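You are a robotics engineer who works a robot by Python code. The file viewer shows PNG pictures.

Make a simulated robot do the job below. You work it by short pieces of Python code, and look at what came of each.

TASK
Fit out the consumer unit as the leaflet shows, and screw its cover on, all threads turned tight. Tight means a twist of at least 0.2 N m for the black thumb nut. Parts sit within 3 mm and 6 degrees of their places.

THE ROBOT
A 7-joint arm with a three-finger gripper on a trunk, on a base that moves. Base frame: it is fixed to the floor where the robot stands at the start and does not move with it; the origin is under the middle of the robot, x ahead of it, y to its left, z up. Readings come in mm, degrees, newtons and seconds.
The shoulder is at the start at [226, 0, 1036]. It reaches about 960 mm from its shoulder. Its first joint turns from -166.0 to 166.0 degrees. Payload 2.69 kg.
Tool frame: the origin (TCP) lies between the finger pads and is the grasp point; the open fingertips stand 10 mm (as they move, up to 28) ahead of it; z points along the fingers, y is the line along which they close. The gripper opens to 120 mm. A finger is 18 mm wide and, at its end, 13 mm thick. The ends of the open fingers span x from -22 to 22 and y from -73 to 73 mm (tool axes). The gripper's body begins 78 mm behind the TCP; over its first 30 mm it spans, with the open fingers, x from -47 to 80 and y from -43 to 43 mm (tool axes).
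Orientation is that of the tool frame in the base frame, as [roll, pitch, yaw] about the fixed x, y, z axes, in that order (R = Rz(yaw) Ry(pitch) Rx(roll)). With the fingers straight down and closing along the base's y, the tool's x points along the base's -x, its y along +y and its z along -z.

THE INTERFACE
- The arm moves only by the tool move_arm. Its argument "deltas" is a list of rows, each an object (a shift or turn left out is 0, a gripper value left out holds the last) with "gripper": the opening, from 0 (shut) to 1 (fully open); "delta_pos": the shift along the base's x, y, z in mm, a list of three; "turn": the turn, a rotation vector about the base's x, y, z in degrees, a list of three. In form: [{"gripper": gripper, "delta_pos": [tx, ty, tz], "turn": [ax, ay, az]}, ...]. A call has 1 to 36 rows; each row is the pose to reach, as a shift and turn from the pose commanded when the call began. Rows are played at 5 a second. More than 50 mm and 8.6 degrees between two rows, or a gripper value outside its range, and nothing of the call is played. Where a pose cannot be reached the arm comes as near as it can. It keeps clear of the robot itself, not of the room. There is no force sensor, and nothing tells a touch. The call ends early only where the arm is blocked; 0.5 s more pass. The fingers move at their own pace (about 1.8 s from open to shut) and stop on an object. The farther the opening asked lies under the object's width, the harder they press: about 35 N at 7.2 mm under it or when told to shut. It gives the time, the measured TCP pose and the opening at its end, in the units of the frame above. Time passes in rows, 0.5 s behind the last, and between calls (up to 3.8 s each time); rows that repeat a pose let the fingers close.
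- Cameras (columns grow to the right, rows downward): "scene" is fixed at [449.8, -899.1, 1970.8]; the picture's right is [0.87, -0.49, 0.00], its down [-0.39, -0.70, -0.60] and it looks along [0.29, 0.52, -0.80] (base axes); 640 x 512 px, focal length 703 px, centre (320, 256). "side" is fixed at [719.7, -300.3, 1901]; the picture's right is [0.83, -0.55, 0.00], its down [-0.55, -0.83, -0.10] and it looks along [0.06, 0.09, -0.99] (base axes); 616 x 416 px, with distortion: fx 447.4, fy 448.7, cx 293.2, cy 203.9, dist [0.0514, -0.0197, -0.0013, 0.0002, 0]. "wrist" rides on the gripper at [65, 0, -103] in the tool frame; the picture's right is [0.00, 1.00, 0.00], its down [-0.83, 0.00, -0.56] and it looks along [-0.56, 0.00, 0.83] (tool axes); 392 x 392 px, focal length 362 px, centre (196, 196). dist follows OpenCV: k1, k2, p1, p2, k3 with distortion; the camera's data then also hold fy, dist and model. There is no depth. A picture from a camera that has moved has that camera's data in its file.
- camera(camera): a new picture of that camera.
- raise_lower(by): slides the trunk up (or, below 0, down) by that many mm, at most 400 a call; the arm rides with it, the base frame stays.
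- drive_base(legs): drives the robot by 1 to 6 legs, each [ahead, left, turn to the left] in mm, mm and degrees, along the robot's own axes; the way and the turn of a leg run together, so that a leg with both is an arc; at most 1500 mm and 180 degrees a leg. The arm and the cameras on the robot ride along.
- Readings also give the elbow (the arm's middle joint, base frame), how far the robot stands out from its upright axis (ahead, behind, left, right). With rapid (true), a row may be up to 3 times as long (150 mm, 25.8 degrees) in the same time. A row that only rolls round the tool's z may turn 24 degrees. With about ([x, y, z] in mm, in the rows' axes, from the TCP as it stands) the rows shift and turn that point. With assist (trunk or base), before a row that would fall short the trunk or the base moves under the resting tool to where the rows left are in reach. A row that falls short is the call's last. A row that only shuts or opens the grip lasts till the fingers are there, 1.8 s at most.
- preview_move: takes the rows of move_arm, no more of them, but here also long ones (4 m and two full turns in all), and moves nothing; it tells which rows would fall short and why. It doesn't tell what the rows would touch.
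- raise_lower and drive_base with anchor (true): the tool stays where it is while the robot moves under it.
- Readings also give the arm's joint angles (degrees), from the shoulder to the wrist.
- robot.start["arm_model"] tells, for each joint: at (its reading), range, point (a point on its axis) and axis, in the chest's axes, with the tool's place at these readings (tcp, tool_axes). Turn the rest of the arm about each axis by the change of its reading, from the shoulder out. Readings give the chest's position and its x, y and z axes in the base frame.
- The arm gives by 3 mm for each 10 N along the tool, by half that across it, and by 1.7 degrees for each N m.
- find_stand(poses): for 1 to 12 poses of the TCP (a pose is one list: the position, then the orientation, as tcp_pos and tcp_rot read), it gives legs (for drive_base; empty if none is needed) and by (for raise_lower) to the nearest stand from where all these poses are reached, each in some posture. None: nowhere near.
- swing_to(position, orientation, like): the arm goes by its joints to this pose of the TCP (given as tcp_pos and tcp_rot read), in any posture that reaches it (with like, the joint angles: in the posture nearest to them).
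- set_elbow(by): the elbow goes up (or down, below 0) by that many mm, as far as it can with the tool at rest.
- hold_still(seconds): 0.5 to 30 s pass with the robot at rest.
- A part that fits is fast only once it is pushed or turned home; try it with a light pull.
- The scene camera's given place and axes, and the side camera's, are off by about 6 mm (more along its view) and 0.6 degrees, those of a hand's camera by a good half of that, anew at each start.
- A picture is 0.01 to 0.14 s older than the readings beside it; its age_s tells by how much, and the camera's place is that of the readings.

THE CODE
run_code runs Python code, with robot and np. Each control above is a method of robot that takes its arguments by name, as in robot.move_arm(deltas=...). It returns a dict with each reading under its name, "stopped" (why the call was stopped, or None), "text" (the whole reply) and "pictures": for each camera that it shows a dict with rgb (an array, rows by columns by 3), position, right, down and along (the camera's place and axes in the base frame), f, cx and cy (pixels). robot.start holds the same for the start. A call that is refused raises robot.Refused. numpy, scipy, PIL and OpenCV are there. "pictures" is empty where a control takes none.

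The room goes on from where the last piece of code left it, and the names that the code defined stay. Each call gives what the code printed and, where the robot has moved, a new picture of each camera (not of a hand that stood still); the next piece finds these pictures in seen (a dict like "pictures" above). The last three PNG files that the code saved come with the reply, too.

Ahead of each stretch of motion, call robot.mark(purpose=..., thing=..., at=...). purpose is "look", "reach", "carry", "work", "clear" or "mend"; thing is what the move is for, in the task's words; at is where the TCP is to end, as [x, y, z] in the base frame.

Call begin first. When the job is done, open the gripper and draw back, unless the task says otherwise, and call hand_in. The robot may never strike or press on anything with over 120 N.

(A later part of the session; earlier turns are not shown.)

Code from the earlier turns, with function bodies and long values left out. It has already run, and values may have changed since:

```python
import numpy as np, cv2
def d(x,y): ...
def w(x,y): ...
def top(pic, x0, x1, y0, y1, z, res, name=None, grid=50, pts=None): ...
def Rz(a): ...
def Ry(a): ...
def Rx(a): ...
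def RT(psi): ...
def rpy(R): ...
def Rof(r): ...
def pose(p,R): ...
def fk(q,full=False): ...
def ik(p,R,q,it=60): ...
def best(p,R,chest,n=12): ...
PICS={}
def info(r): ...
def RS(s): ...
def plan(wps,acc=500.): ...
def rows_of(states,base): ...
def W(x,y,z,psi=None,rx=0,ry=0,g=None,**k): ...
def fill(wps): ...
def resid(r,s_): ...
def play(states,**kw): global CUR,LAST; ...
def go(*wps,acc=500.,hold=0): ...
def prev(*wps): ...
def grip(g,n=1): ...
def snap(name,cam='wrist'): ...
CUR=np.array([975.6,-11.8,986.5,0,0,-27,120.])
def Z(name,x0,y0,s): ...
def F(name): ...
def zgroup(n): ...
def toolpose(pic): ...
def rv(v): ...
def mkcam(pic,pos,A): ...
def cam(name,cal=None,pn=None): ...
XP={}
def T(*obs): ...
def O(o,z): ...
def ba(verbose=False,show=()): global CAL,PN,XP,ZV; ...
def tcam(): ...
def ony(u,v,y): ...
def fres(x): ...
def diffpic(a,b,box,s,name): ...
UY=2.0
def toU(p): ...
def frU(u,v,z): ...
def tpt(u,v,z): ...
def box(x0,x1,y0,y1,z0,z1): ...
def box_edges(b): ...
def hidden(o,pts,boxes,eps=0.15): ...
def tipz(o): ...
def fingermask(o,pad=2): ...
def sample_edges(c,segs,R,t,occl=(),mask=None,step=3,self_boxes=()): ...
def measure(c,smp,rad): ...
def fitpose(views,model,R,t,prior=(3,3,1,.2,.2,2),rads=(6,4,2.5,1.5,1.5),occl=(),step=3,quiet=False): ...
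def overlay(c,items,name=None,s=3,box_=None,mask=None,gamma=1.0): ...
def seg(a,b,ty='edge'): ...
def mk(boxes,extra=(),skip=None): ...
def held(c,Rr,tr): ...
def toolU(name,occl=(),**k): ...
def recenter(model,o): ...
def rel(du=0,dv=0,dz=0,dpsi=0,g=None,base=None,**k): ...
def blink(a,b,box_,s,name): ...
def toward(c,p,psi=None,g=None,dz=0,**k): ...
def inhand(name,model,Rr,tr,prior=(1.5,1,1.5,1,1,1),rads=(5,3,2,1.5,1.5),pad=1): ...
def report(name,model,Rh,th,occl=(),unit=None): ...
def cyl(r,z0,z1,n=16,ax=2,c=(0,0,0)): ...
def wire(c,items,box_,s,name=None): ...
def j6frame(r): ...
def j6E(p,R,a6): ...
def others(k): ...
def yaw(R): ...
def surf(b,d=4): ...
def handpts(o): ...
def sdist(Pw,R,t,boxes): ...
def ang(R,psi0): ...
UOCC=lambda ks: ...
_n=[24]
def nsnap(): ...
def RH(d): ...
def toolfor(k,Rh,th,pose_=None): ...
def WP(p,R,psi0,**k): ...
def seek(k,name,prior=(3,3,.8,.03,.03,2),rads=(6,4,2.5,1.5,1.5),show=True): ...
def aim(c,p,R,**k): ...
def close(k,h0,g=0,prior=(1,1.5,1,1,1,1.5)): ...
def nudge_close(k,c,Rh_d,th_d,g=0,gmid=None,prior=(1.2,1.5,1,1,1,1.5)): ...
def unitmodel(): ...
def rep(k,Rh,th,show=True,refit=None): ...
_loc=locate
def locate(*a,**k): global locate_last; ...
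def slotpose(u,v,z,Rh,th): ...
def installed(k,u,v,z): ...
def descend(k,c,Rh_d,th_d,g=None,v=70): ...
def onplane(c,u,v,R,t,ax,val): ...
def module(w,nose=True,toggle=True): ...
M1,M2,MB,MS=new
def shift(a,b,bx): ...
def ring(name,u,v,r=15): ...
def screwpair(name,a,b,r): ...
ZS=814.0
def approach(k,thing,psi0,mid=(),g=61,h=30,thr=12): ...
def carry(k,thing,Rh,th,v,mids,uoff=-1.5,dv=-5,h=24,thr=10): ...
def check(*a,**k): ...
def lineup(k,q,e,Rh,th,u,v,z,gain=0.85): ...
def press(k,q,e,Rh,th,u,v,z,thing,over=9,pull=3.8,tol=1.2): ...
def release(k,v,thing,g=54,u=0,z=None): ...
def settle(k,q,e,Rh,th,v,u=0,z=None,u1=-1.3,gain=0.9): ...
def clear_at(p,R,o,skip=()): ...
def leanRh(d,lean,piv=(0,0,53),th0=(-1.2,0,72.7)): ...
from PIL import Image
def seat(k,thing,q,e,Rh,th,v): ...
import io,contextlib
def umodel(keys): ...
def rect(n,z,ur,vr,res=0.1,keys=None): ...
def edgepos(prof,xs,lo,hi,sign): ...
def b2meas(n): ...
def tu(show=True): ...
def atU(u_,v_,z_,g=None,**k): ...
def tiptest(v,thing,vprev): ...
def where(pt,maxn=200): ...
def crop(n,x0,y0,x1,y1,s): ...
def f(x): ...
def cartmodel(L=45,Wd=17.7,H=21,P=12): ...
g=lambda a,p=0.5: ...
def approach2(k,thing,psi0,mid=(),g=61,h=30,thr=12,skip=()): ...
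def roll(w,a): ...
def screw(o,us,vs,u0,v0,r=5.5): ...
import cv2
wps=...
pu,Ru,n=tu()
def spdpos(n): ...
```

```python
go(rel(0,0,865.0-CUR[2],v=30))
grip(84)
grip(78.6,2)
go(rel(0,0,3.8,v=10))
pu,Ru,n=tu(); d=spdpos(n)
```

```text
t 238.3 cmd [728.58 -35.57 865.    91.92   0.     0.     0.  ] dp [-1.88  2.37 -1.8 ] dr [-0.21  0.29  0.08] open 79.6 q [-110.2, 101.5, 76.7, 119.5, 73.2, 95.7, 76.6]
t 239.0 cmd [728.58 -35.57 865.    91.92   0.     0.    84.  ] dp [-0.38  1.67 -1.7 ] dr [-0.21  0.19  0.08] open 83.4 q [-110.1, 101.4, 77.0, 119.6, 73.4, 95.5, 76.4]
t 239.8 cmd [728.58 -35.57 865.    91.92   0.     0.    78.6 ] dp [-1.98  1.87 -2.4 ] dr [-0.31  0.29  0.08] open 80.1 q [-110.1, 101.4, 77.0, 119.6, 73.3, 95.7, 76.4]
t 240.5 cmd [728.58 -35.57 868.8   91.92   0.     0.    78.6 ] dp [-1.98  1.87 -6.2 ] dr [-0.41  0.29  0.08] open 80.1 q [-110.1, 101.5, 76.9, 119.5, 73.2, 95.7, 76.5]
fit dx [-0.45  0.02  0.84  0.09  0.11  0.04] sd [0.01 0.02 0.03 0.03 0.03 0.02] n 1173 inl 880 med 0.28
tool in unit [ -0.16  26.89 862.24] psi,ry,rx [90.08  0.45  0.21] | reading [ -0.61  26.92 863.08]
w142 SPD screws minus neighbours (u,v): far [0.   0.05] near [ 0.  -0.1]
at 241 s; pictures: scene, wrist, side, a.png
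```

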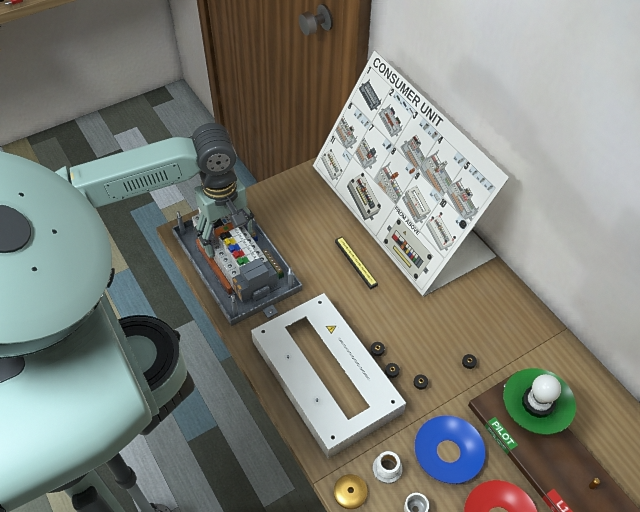

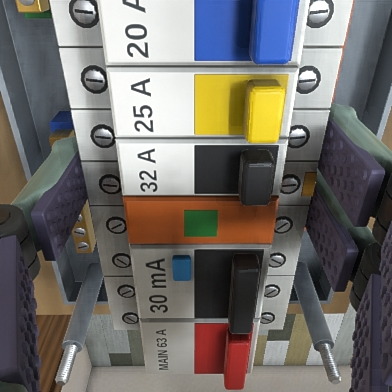

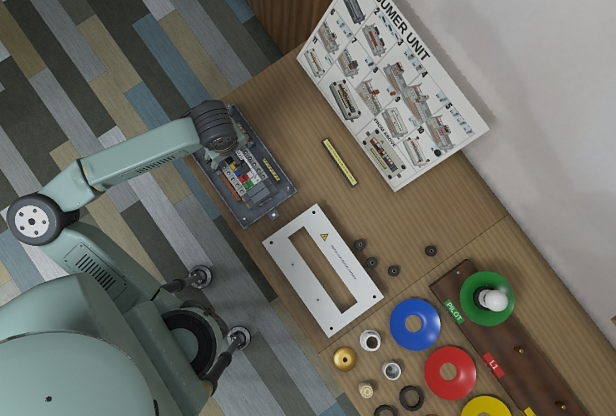

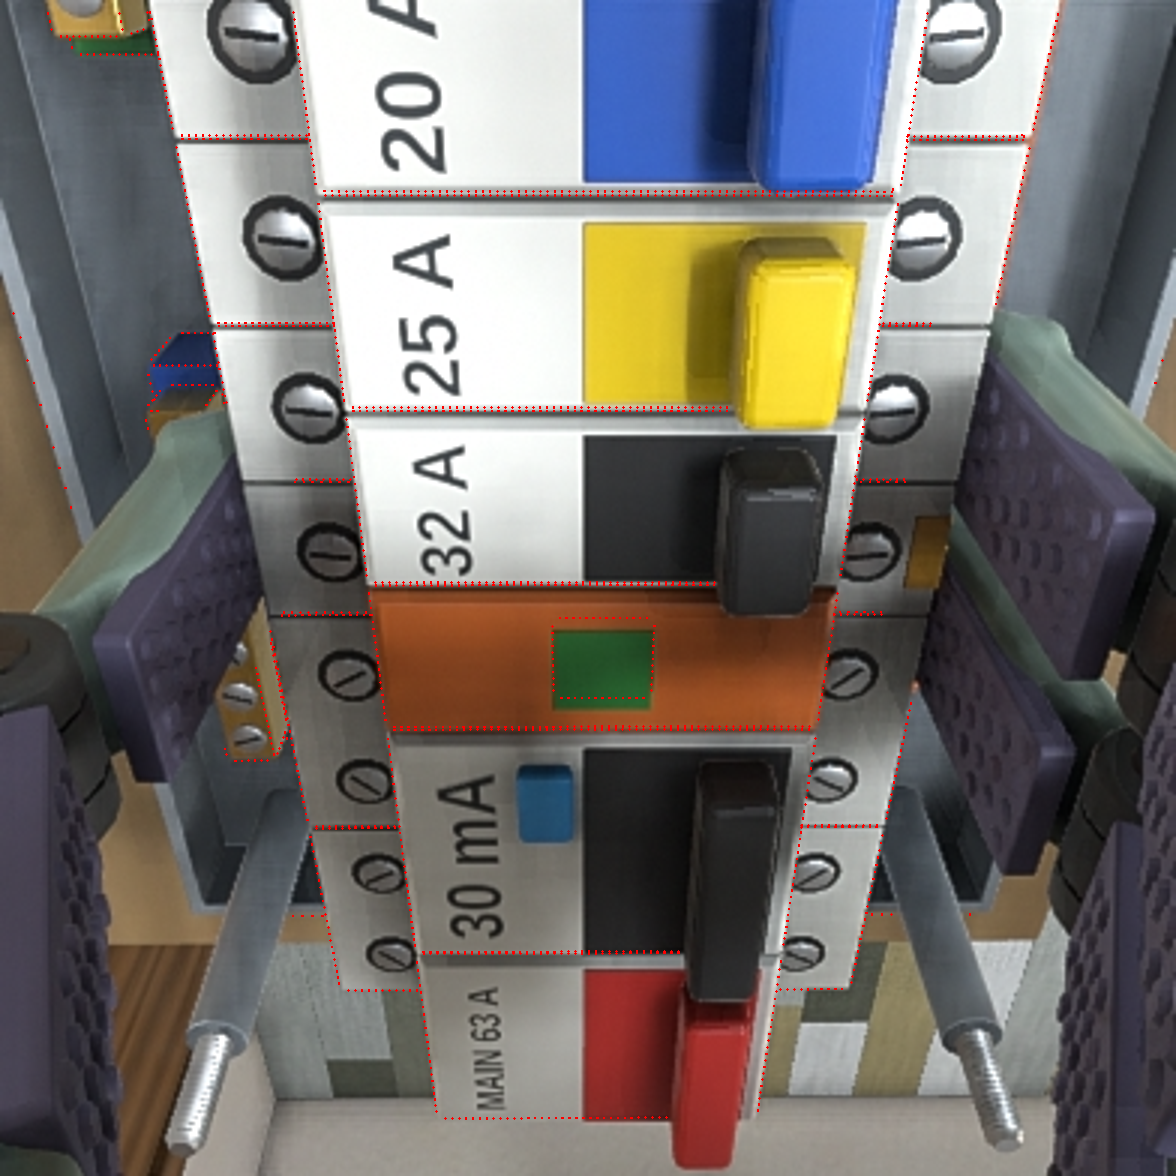

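```python
go(rel(0,0,-3.8,g=84,v=20),hold=1)
grip(79.4,2)
go(rel(0,0,5.5,v=10))
pu,Ru,n=tu(); d=spdpos(n)
```

```text
t 241.5 cmd [728.58 -35.57 865.    91.92   0.     0.    84.  ] dp [ 0.12  2.37 -1.2 ] dr [-0.2  -0.11  0.18] open 84.0 q [-110.2, 101.3, 76.8, 119.6, 73.4, 95.4, 76.5]
t 242.3 cmd [728.58 -35.57 865.    91.92   0.     0.    79.4 ] dp [-2.48  1.77 -0.8 ] dr [-0.2  -0.01  0.18] open 80.2 q [-110.4, 101.3, 76.8, 119.6, 73.4, 95.5, 76.6]
t 243.2 cmd [728.58 -35.57 870.5   91.92   0.     0.    79.4 ] dp [-1.08  4.07 -5.7 ] dr [-0.3   0.09  0.08] open 80.2 q [-110.3, 101.4, 76.5, 119.4, 73.1, 95.8, 76.7]
fit dx [0.71 0.74 0.71 0.13 0.16 0.09] sd [0.01 0.02 0.03 0.03 0.03 0.02] n 1153 inl 842 med 0.28
tool in unit [ -0.25  28.09 864.67] psi,ry,rx [90.09  0.44 -0.06] | reading [  0.49  28.8  865.38]
w143 SPD screws minus neighbours (u,v): far [-0.05  0.  ] near [ 0.  -0.1]
at 243 s; pictures: scene, wrist, side, a.png
```

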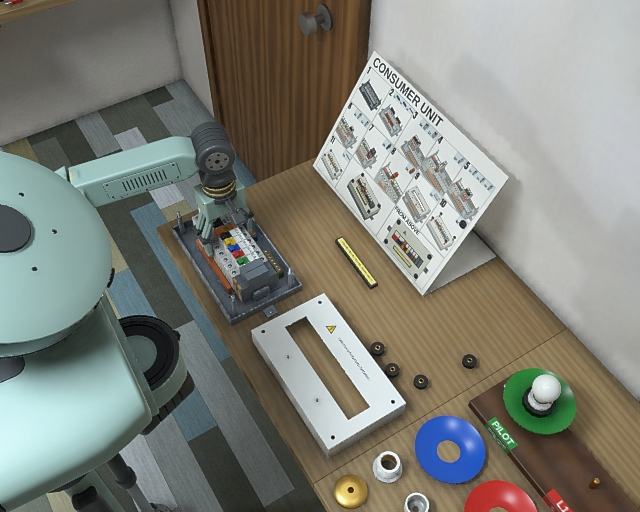

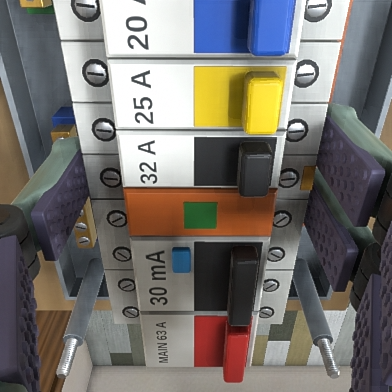

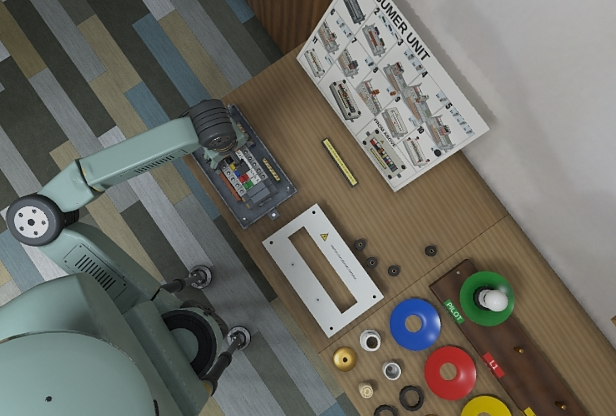

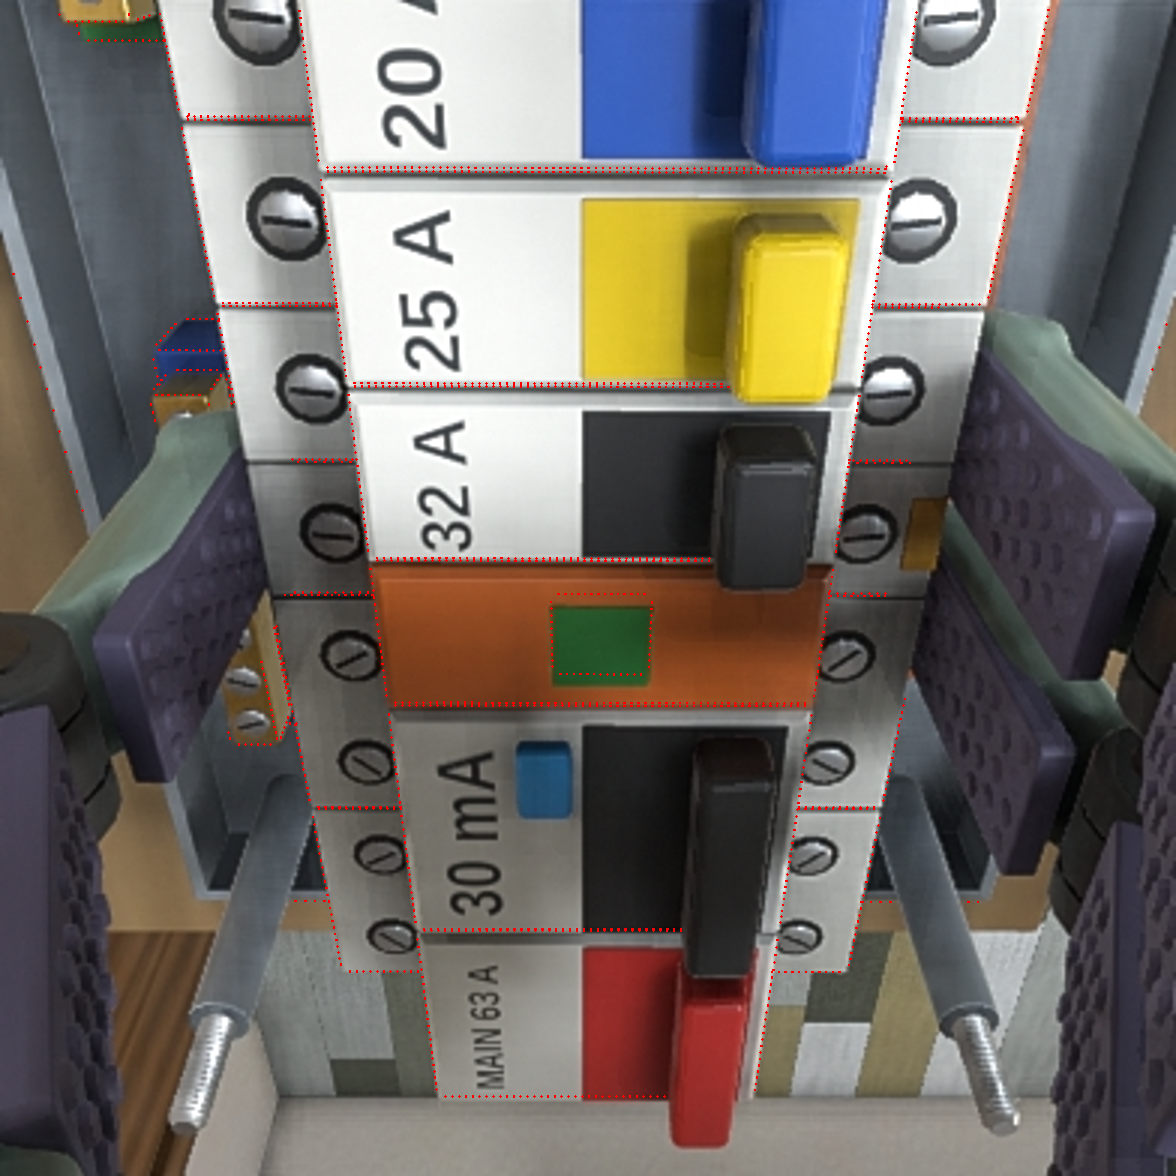

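```python
B0=CUR.copy(); P0=np.array([1.0,27.6,868.0])   # free-air offset
robot.mark(purpose='work',thing='SPD base',at=list(frU(-18,26,907)))
go(rel(-1,0,-3.5,g=90,v=20),hold=1)
go(atU(0,27,912,g=90,v=90,b=6),roll(atU(-16,25.7,913.5,g=24,v=30),-5),hold=2)
pu,Ru,n=tu(False); B0=CUR.copy(); P0=pu.copy()
def drag(v,thing,zc=906.9,first=False,press=3.4):
    robot.mark(purpose='work',thing=thing,at=list(frU(-18,v,zc)))
    vprev=(Rz(-UY)@(CUR[:3]-B0[:3]))[1]+P0[1]
    w=[] if first else [atU(-16,vprev,912.5,v=50,b=2),atU(-15.5,v,912.5,v=80,b=2)]
    go(*w,atU(-15.5,v,zc-press,v=30,b=.8),atU(-19.5,v,zc-press,v=14))
    pu,Ru,n=tu(); print('lag u %.1f z %.1f'%(pu[0]+19.5,pu[2]-zc+press)); return n
n=drag(25.7,'SPD base',first=True); d=spdpos(n)
```

```text
t 243.8 cmd [727.58 -35.61 867.    91.92   0.     0.    90.  ] dp [ 0.22  4.31 -2.6 ] dr [-0.3  -0.01  0.08] open 90.3 q [-110.3, 101.4, 76.6, 119.4, 73.2, 95.7, 76.7]
t 245.9 cmd [711.66 -38.07 916.    91.92  -5.     0.    24.  ] dp [-0.96  1.77 -1.5 ] dr [-0.01  0.13  0.06] open 23.9 q [-112.2, 102.8, 71.0, 116.0, 64.8, 100.3, 79.3]
fit dx [-0.21  0.15  0.22  0.14  0.12  0.1 ] sd [0.04 0.05 0.08 0.05 0.03 0.03] n 840 inl 742 med 0.23
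tool in unit [-16.29  24.94 913.95] psi,ry,rx [89.97  5.14  0.18] | reading [-16.49  25.1  914.17]
t 246.9 cmd [708.42 -37.42 905.55  91.92  -5.     0.    24.  ] dp [2.38 1.72 2.65] dr [ 0.32 -0.75 -0.06] open 24.9 q [-112.8, 102.0, 71.3, 116.8, 65.9, 99.4, 79.5]
fit dx [-0.19 -0.24  0.42  0.26  0.19  0.11] sd [0.04 0.04 0.07 0.05 0.03 0.03] n 857 inl 748 med 0.29
tool in unit [-16.77  26.22 907.27] psi,ry,rx [89.81  4.98 -0.67] | reading [-16.98  25.99 907.69]
lag u 2.7 z 3.8
w145 SPD screws minus neighbours (u,v): far [-0.1   0.05] near [-0.15  0.  ]
at 247 s; pictures: scene, wrist, side, a.png
```

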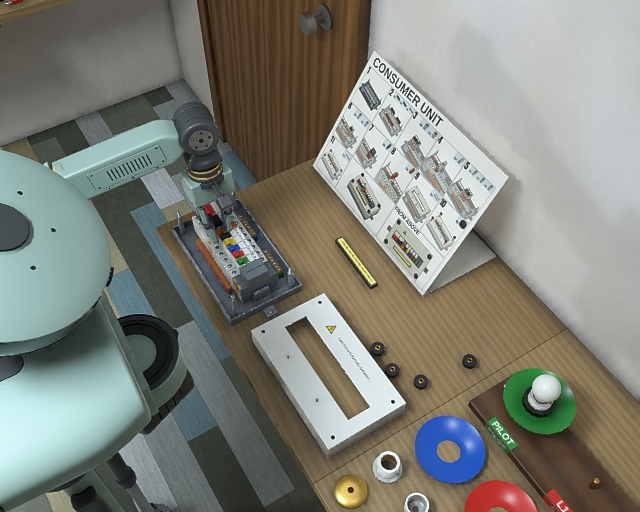

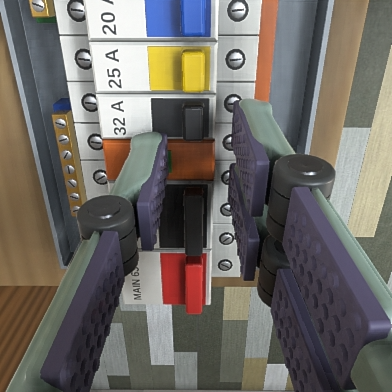

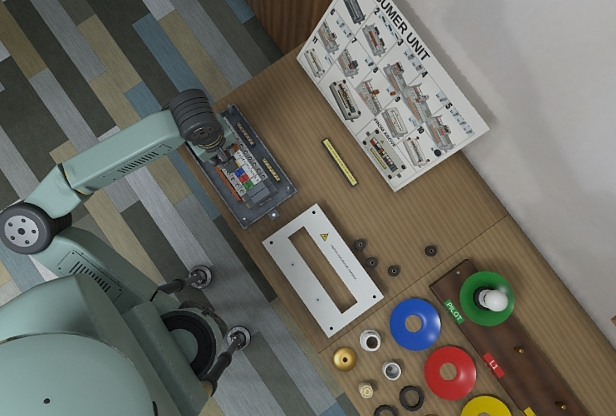

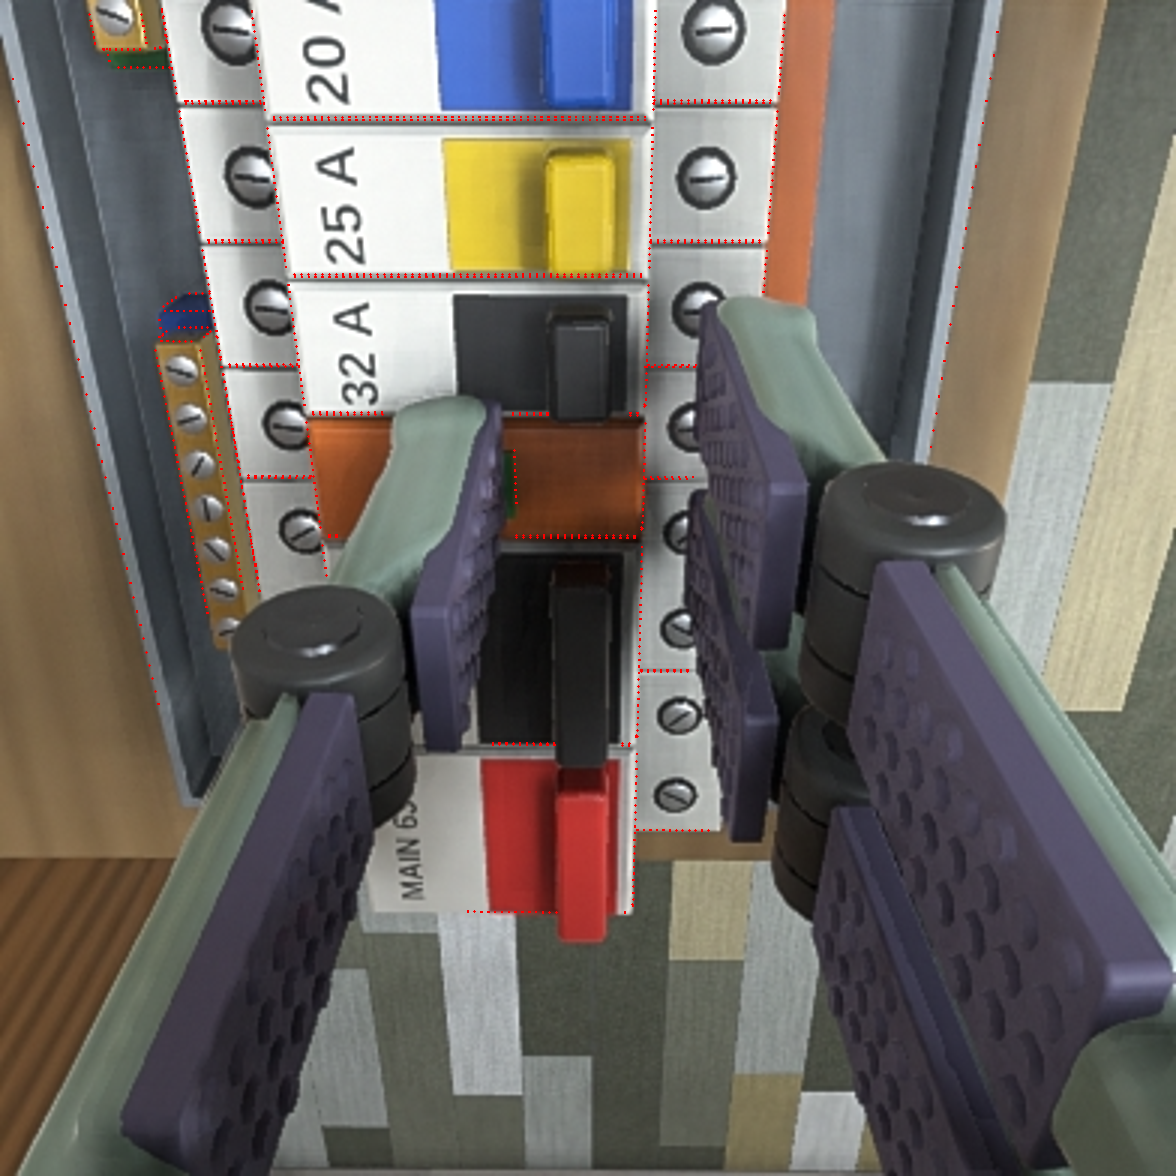

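```python
go(rel(-1.2,0,1.8,v=6))
pu,Ru,n=tu(); d=spdpos(n)
```

```text
t 247.6 cmd [707.22 -37.46 907.35  91.92  -5.     0.    24.  ] dp [2.08 1.16 1.95] dr [ 0.22 -0.76 -0.16] open 24.9 q [-113.1, 101.9, 71.2, 117.0, 65.8, 99.5, 79.7]
fit dx [ 0.27 -0.26  1.49  0.28  0.15  0.1 ] sd [0.04 0.04 0.07 0.05 0.04 0.03] n 837 inl 701 med 0.28
tool in unit [-18.33  26.25 907.5 ] psi,ry,rx [89.75  5.05 -0.71] | reading [-18.08  25.98 908.99]
w146 SPD screws minus neighbours (u,v): far [-0.05  0.05] near [-0.05  0.1 ]
at 248 s; pictures: scene, wrist, side, a.png
```

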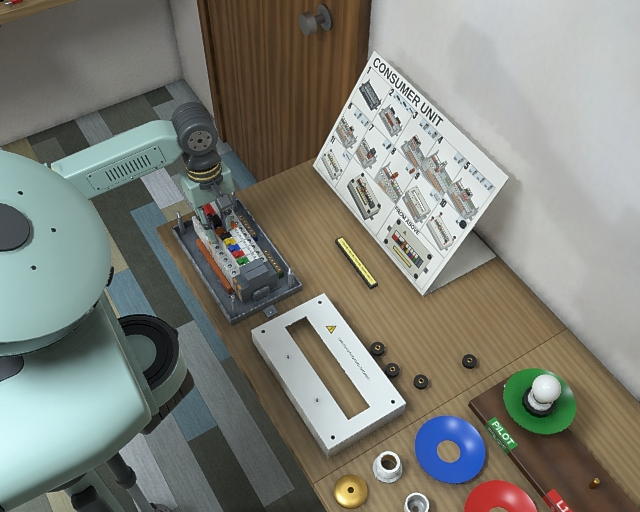

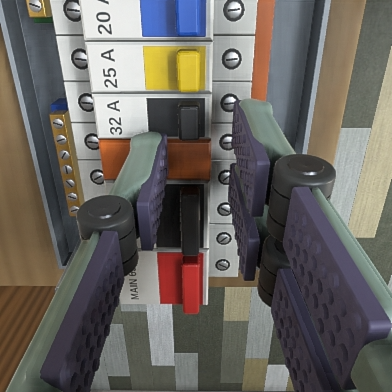

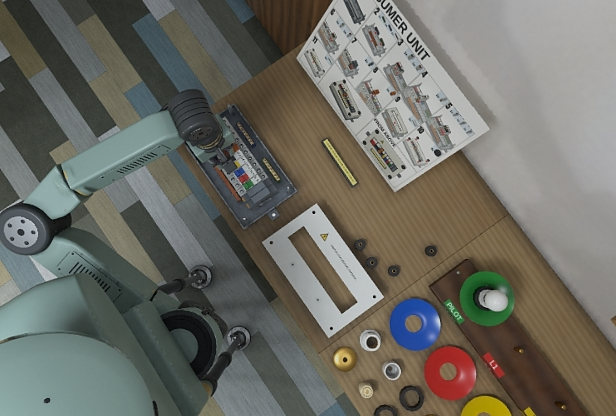

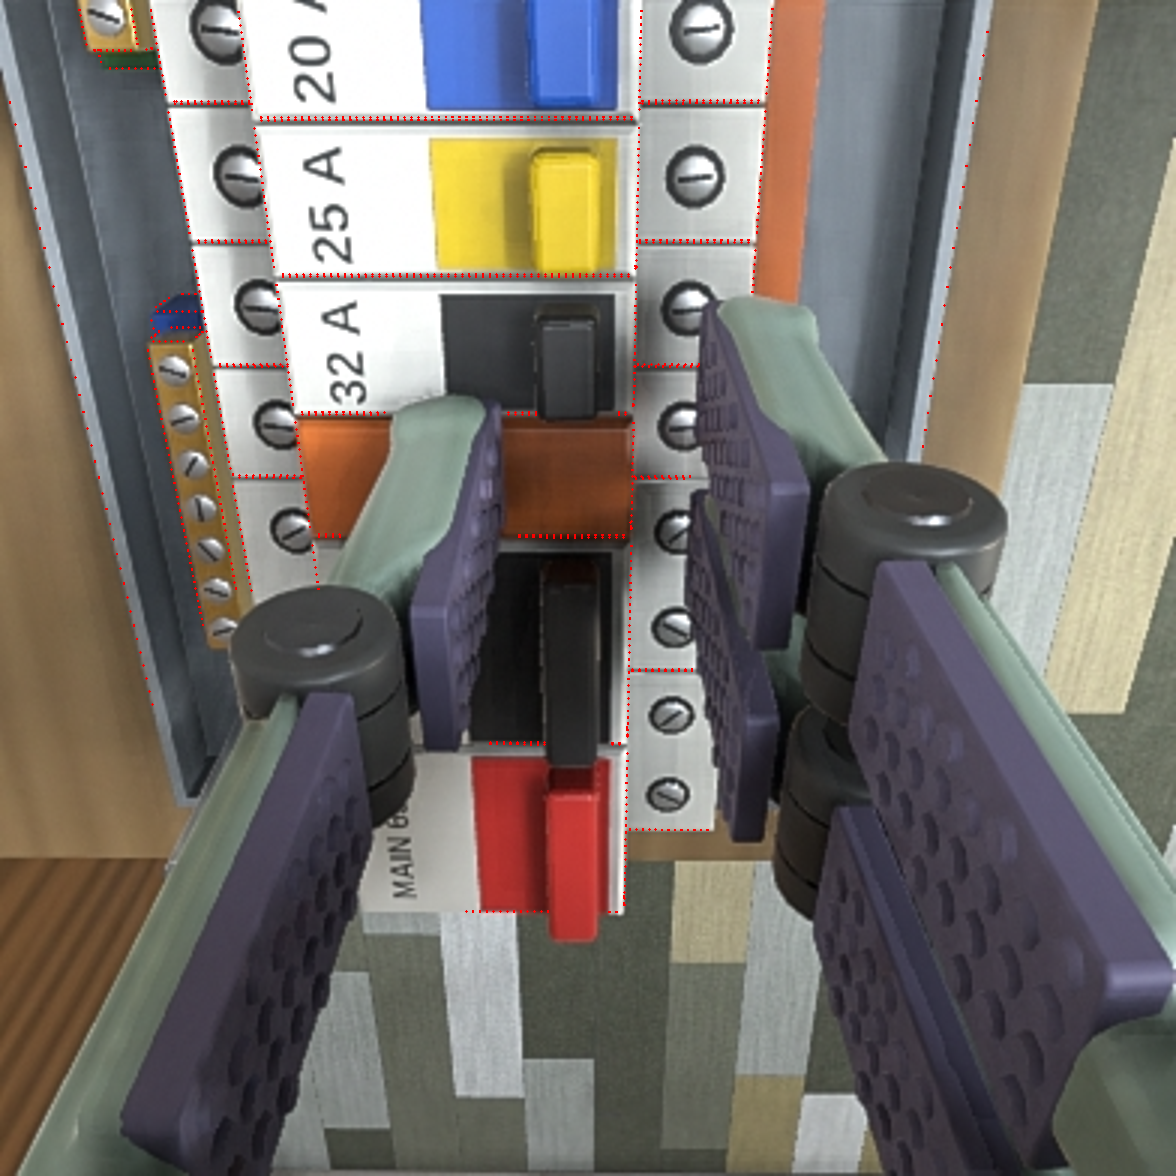

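```python
def drag(v,thing,zc=907.3,press=2.4,name=None):
    robot.mark(purpose='work',thing=thing,at=list(frU(-18,v,zc)))
    vprev=(Rz(-UY)@(CUR[:3]-B0[:3]))[1]+P0[1]
    go(atU(-17,vprev,912.5,v=50,b=2),atU(-14,v,912.5,v=90,b=2),atU(-14,v,zc-press,v=30,b=.8),atU(-20,v,zc-press,v=16))
    pu,Ru,n=tu(); print(thing,'lag u %.1f z %.1f'%(pu[0]+20,pu[2]-zc+press))
    if name: Image.open('a.png').crop((100,200,900,800)).save(name)
    return n
n=drag(63,'RCD',name='b.png')
n=drag(-10.3,'yellow breaker',name='c.png')
Image.fromarray(np.concatenate([np.array(Image.open(x)) for x in ('b.png','c.png')],1)).save('a.png')
import os; os.remove('b.png'); os.remove('c.png')
```

```text
t 249.2 cmd [706.62  -0.16 906.95  91.92  -5.     0.    24.  ] dp [-0.92  1.16  1.65] dr [ 0.31 -0.56 -0.18] open 24.4 q [-114.1, 104.8, 74.5, 111.3, 65.5, 98.1, 86.8]
fit dx [-0.21  0.07  0.8   0.07  0.17  0.  ] sd [0.04 0.04 0.08 0.05 0.04 0.03] n 765 inl 573 med 0.28
tool in unit [-19.98  62.97 907.6 ] psi,ry,rx [89.81  4.83 -0.49] | reading [-20.19  63.05 908.41]
RCD lag u 0.0 z 2.7
t 251.1 cmd [709.18 -73.42 906.95  91.92  -5.     0.    24.  ] dp [0.52 3.02 0.65] dr [ 0.21 -0.26 -0.1 ] open 24.4 q [-113.7, 106.6, 71.8, 121.5, 61.6, 94.8, 75.9]
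fit dx [-0.36  0.55  0.46  0.18  0.23 -0.  ] sd [0.04 0.04 0.07 0.04 0.03 0.02] n 992 inl 799 med 0.31
tool in unit [-18.53  -9.02 907.45] psi,ry,rx [89.95  5.   -0.32] | reading [-18.87  -8.45 907.9 ]
yellow breaker lag u 1.5 z 2.5
at 251 s; pictures: scene, wrist, side, a.png
```

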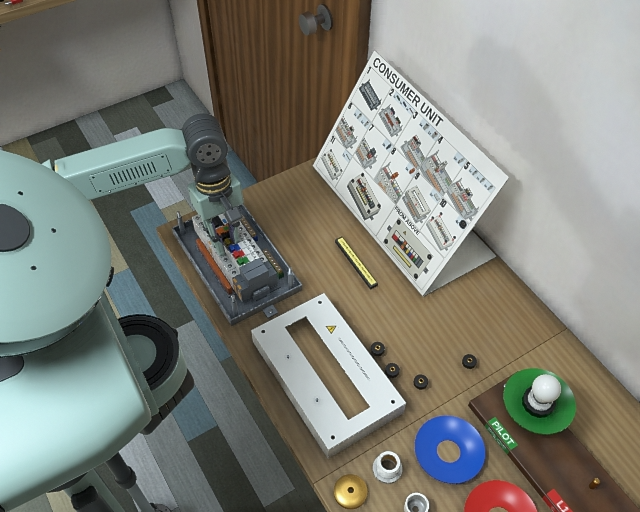

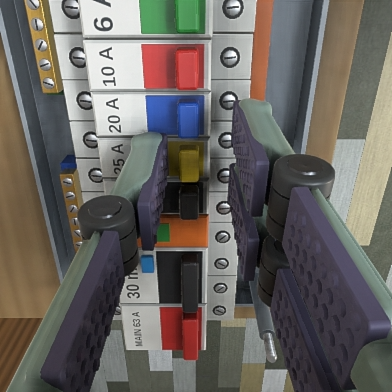

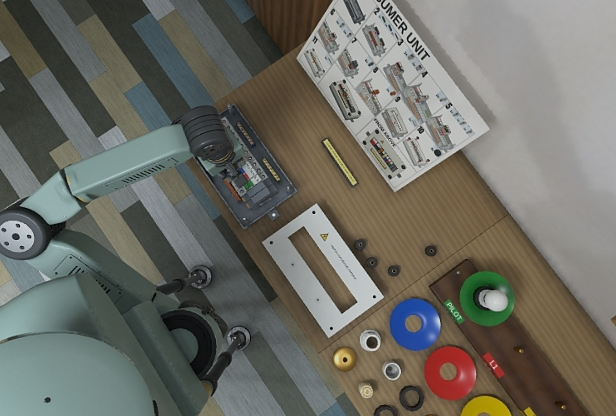

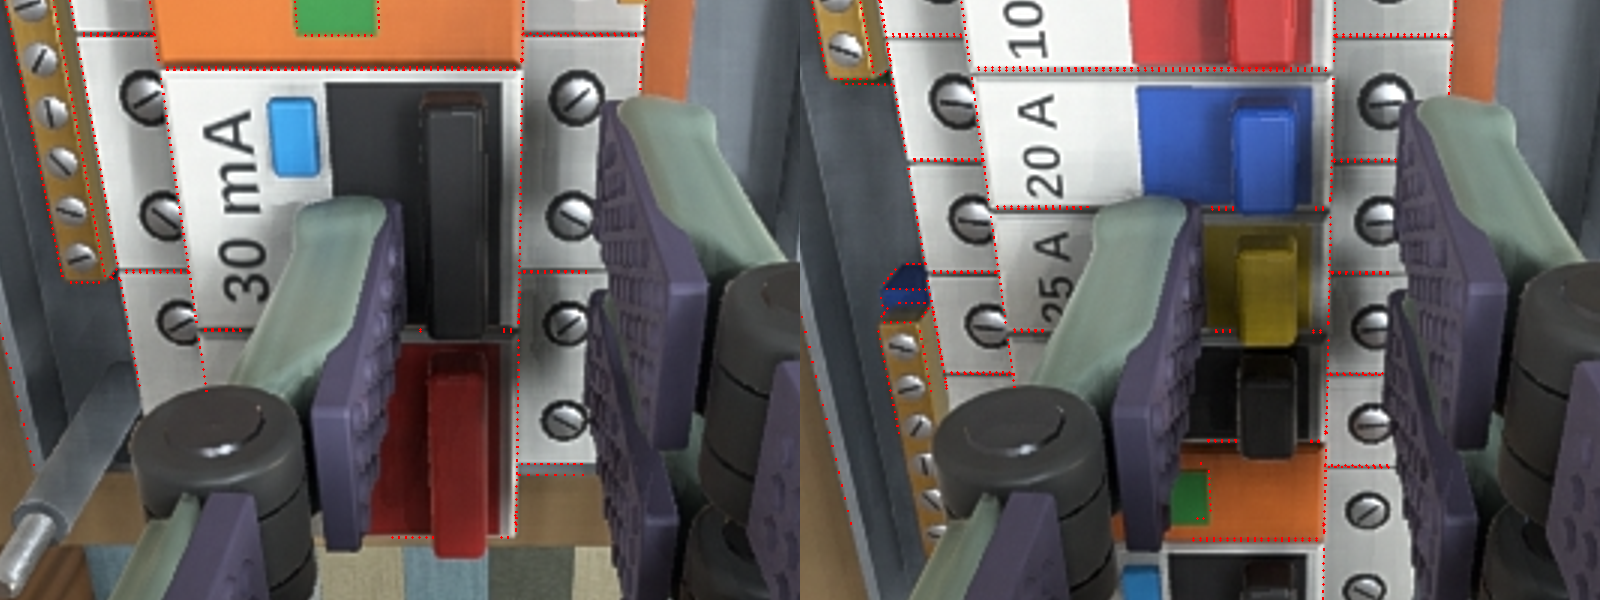

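```python
ims=[]
for v,t in [(-29,'blue breaker'),(-47,'red breaker'),(-65,'green breaker'),(-83,'grey blank')]:
    n=drag(v,t); ims.append(np.array(Image.open('a.png').crop((100,200,900,800))))
Image.fromarray(np.concatenate([np.concatenate(ims[:2],1),np.concatenate(ims[2:],1)],0)).save('a.png')
```

```text
t 252.4 cmd [709.83 -92.1  906.95  91.92  -5.     0.    24.  ] dp [2.27 0.3  1.75] dr [ 0.02 -0.57 -0.08] open 24.4 q [-113.2, 106.8, 70.8, 124.0, 60.7, 93.8, 72.8]
fit dx [ 0.43 -0.12  0.98  0.02  0.21  0.07] sd [0.04 0.03 0.07 0.04 0.03 0.02] n 1014 inl 791 med 0.29
tool in unit [-17.57 -30.27 907.36] psi,ry,rx [89.84  4.95 -0.6 ] | reading [-17.15 -30.4  908.34]
blue breaker lag u 2.4 z 2.5
t 253.8 cmd [ 710.46 -110.09  906.95   91.92   -5.      0.     24.  ] dp [1.44 1.29 2.15] dr [ 0.02 -0.57 -0.08] open 24.4 q [-112.7, 107.2, 70.0, 126.1, 59.8, 93.1, 70.2]
fit dx [ 0.31 -0.05  1.34  0.13  0.23  0.05] sd [0.04 0.04 0.07 0.04 0.03 0.02] n 1071 inl 798 med 0.31
tool in unit [-18.11 -46.29 907.36] psi,ry,rx [89.87  5.1  -0.62] | reading [-17.81 -46.35 908.71]
red breaker lag u 1.9 z 2.5
t 255.2 cmd [ 711.09 -128.08  906.95   91.92   -5.      0.     24.  ] dp [-0.49  2.38  1.65] dr [ 0.31 -0.36  0.01] open 24.4 q [-112.3, 108.6, 69.1, 128.1, 58.2, 91.9, 67.6]
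fit dx [-0.56  0.16  0.9   0.26  0.19  0.06] sd [0.04 0.04 0.07 0.04 0.03 0.02] n 1051 inl 796 med 0.36
tool in unit [-19.75 -64.5  907.54] psi,ry,rx [89.97  5.03 -0.38] | reading [-20.3  -64.31 908.44]
green breaker lag u 0.3 z 2.6
t 256.5 cmd [ 711.71 -146.07  906.95   91.92   -5.      0.     24.  ] dp [0.99 1.17 1.55] dr [-0.08 -0.77  0.04] open 24.7 q [-111.3, 109.0, 68.3, 130.0, 57.2, 90.7, 64.7]
fit dx [-0.08  0.42  1.52 -0.13  0.12  0.02] sd [0.05 0.04 0.07 0.03 0.04 0.02] n 912 inl 784 med 0.33
tool in unit [-18.02 -84.08 906.88] psi,ry,rx [90.02  4.99 -0.71] | reading [-18.1  -83.66 908.4 ]
grey blank lag u 2.0 z 2.0
at 256 s; pictures: scene, wrist, side, a.png
```

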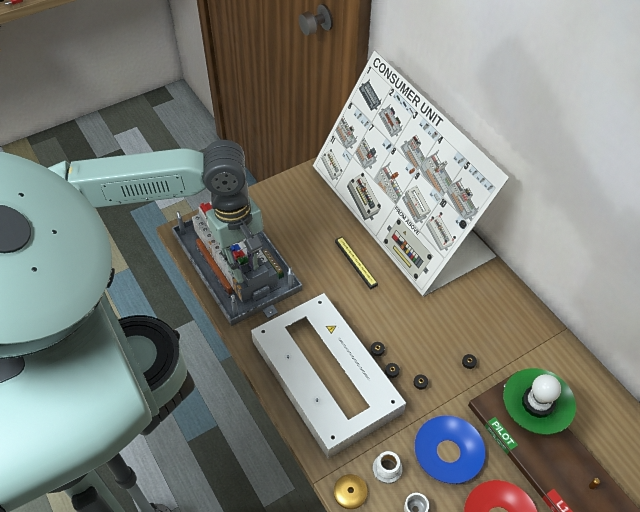

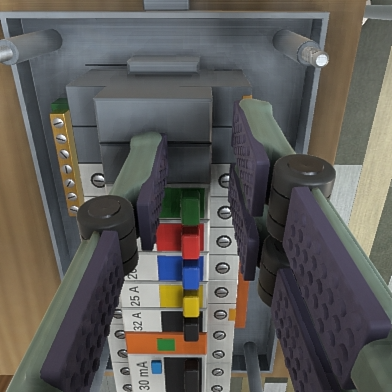

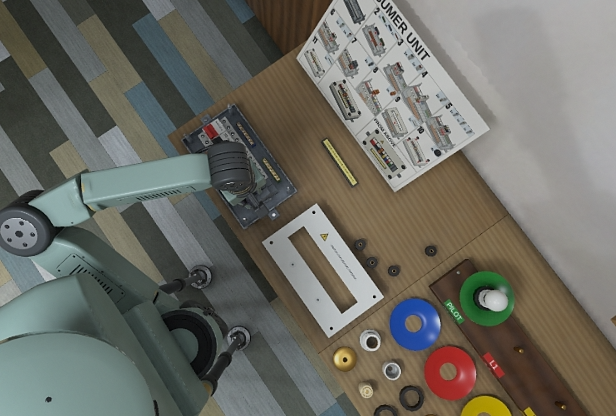

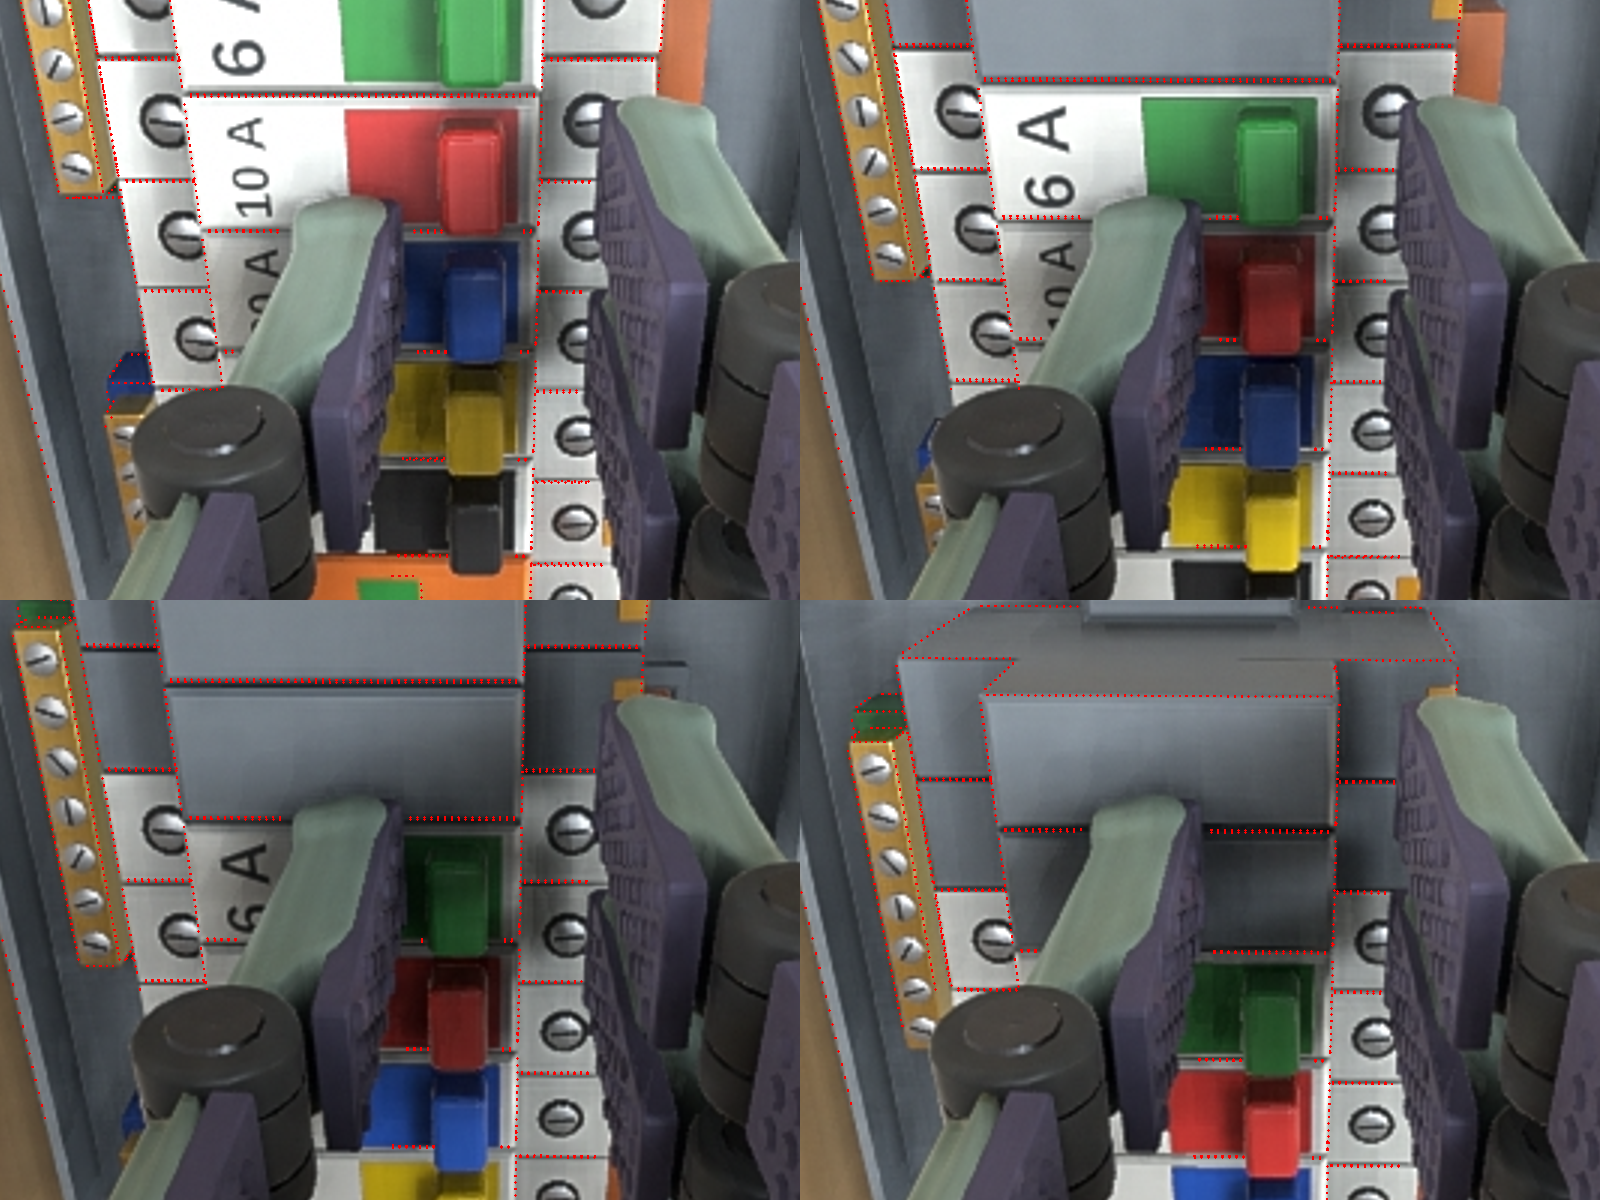

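```python
for pt in ([759,-379,842],[707,-330,842],[707,-430,842],[759,-260,842],[820,-260,842],[700,-260,842]):
    print(pt,where(pt))
print([k for k in PICS if not k.startswith('w')], [k for k in XP])
```

```text
[759, -379, 842] [('w61', [253.0, 322.0], 274), ('w62', [257.0, 366.0], 261), ('w63', [261.0, 363.0], 259)]
[707, -330, 842] [('w61', [170.0, 355.0], 303)]
[707, -430, 842] [('w61', [293.0, 372.0], 332)]
[759, -260, 842] [('w61', [82.0, 295.0], 260), ('w62', [69.0, 339.0], 246), ('w63', [72.0, 336.0], 244)]
[820, -260, 842] [('w61', [90.0, 225.0], 216), ('w62', [75.0, 268.0], 199), ('w63', [77.0, 264.0], 196)]
[700, -260, 842] [('w61', [77.0, 347.0], 308)]
['S0', 'D0', 'S1', 'D1', 'S2'] ['tablecorner', 'tabL', 'tabR', 'rimNL', 'rimFL', 'rimFR', 'rimNR', 'postNL', 'postFL', 'postFR', 'postNR', 'pegN1', 'pegN2', 'pegE1', 'pegE2', 'leafBL', 'leafBR', 'leafTR', 'cvFL', 'cvNL', 'cvFR', 'cvNR', 'cvhFL', 'cvhNL', 'cvhFR', 'cvhNR', 'cvwFL', 'cvwNL', 'cvwFR', 'cvwNR', 'scRCD1', 'scRCD2', 'scG', 'scSPD1', 'scSPD2', 'scM1', 'scM2', 'scK1', 'scK2', 'scB1', 'scY1', 'scR1', 'nut1', 'nut2', 'nut3', 'nut4', 'cart', 'faTL', 'faTR', 'faBL', 'faBR', 'asTR', 'asBR', 'asBL', 'asTL', 'nuticon', 'tick4', 'tick5', 'tick6', 'tick7', 'busTNR', 'busTFR', 'busTNL', 'busTFL', 'tblbus', 'tblG', 'tblG2', 'tblcv', 'tick8', 'tick9', 'tick10', 'tick11', 'tick12', 'railF4', 'railN4', 'railF5', 'railN5', 'railF6', 'railN6']
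at 256 s; pictures: none, as the robot has not moved
```

```python
a=Image.fromarray(seen['scene']['rgb']).crop((240,285,420,465)).resize((1260,1260),Image.BICUBIC); a.save('a.png')
b=Image.fromarray(seen['side']['rgb']).crop((255,195,395,345)).resize((1120,1200),Image.BICUBIC); b.save('b.png')
```

```text
at 256 s; pictures: a.png, b.png
```

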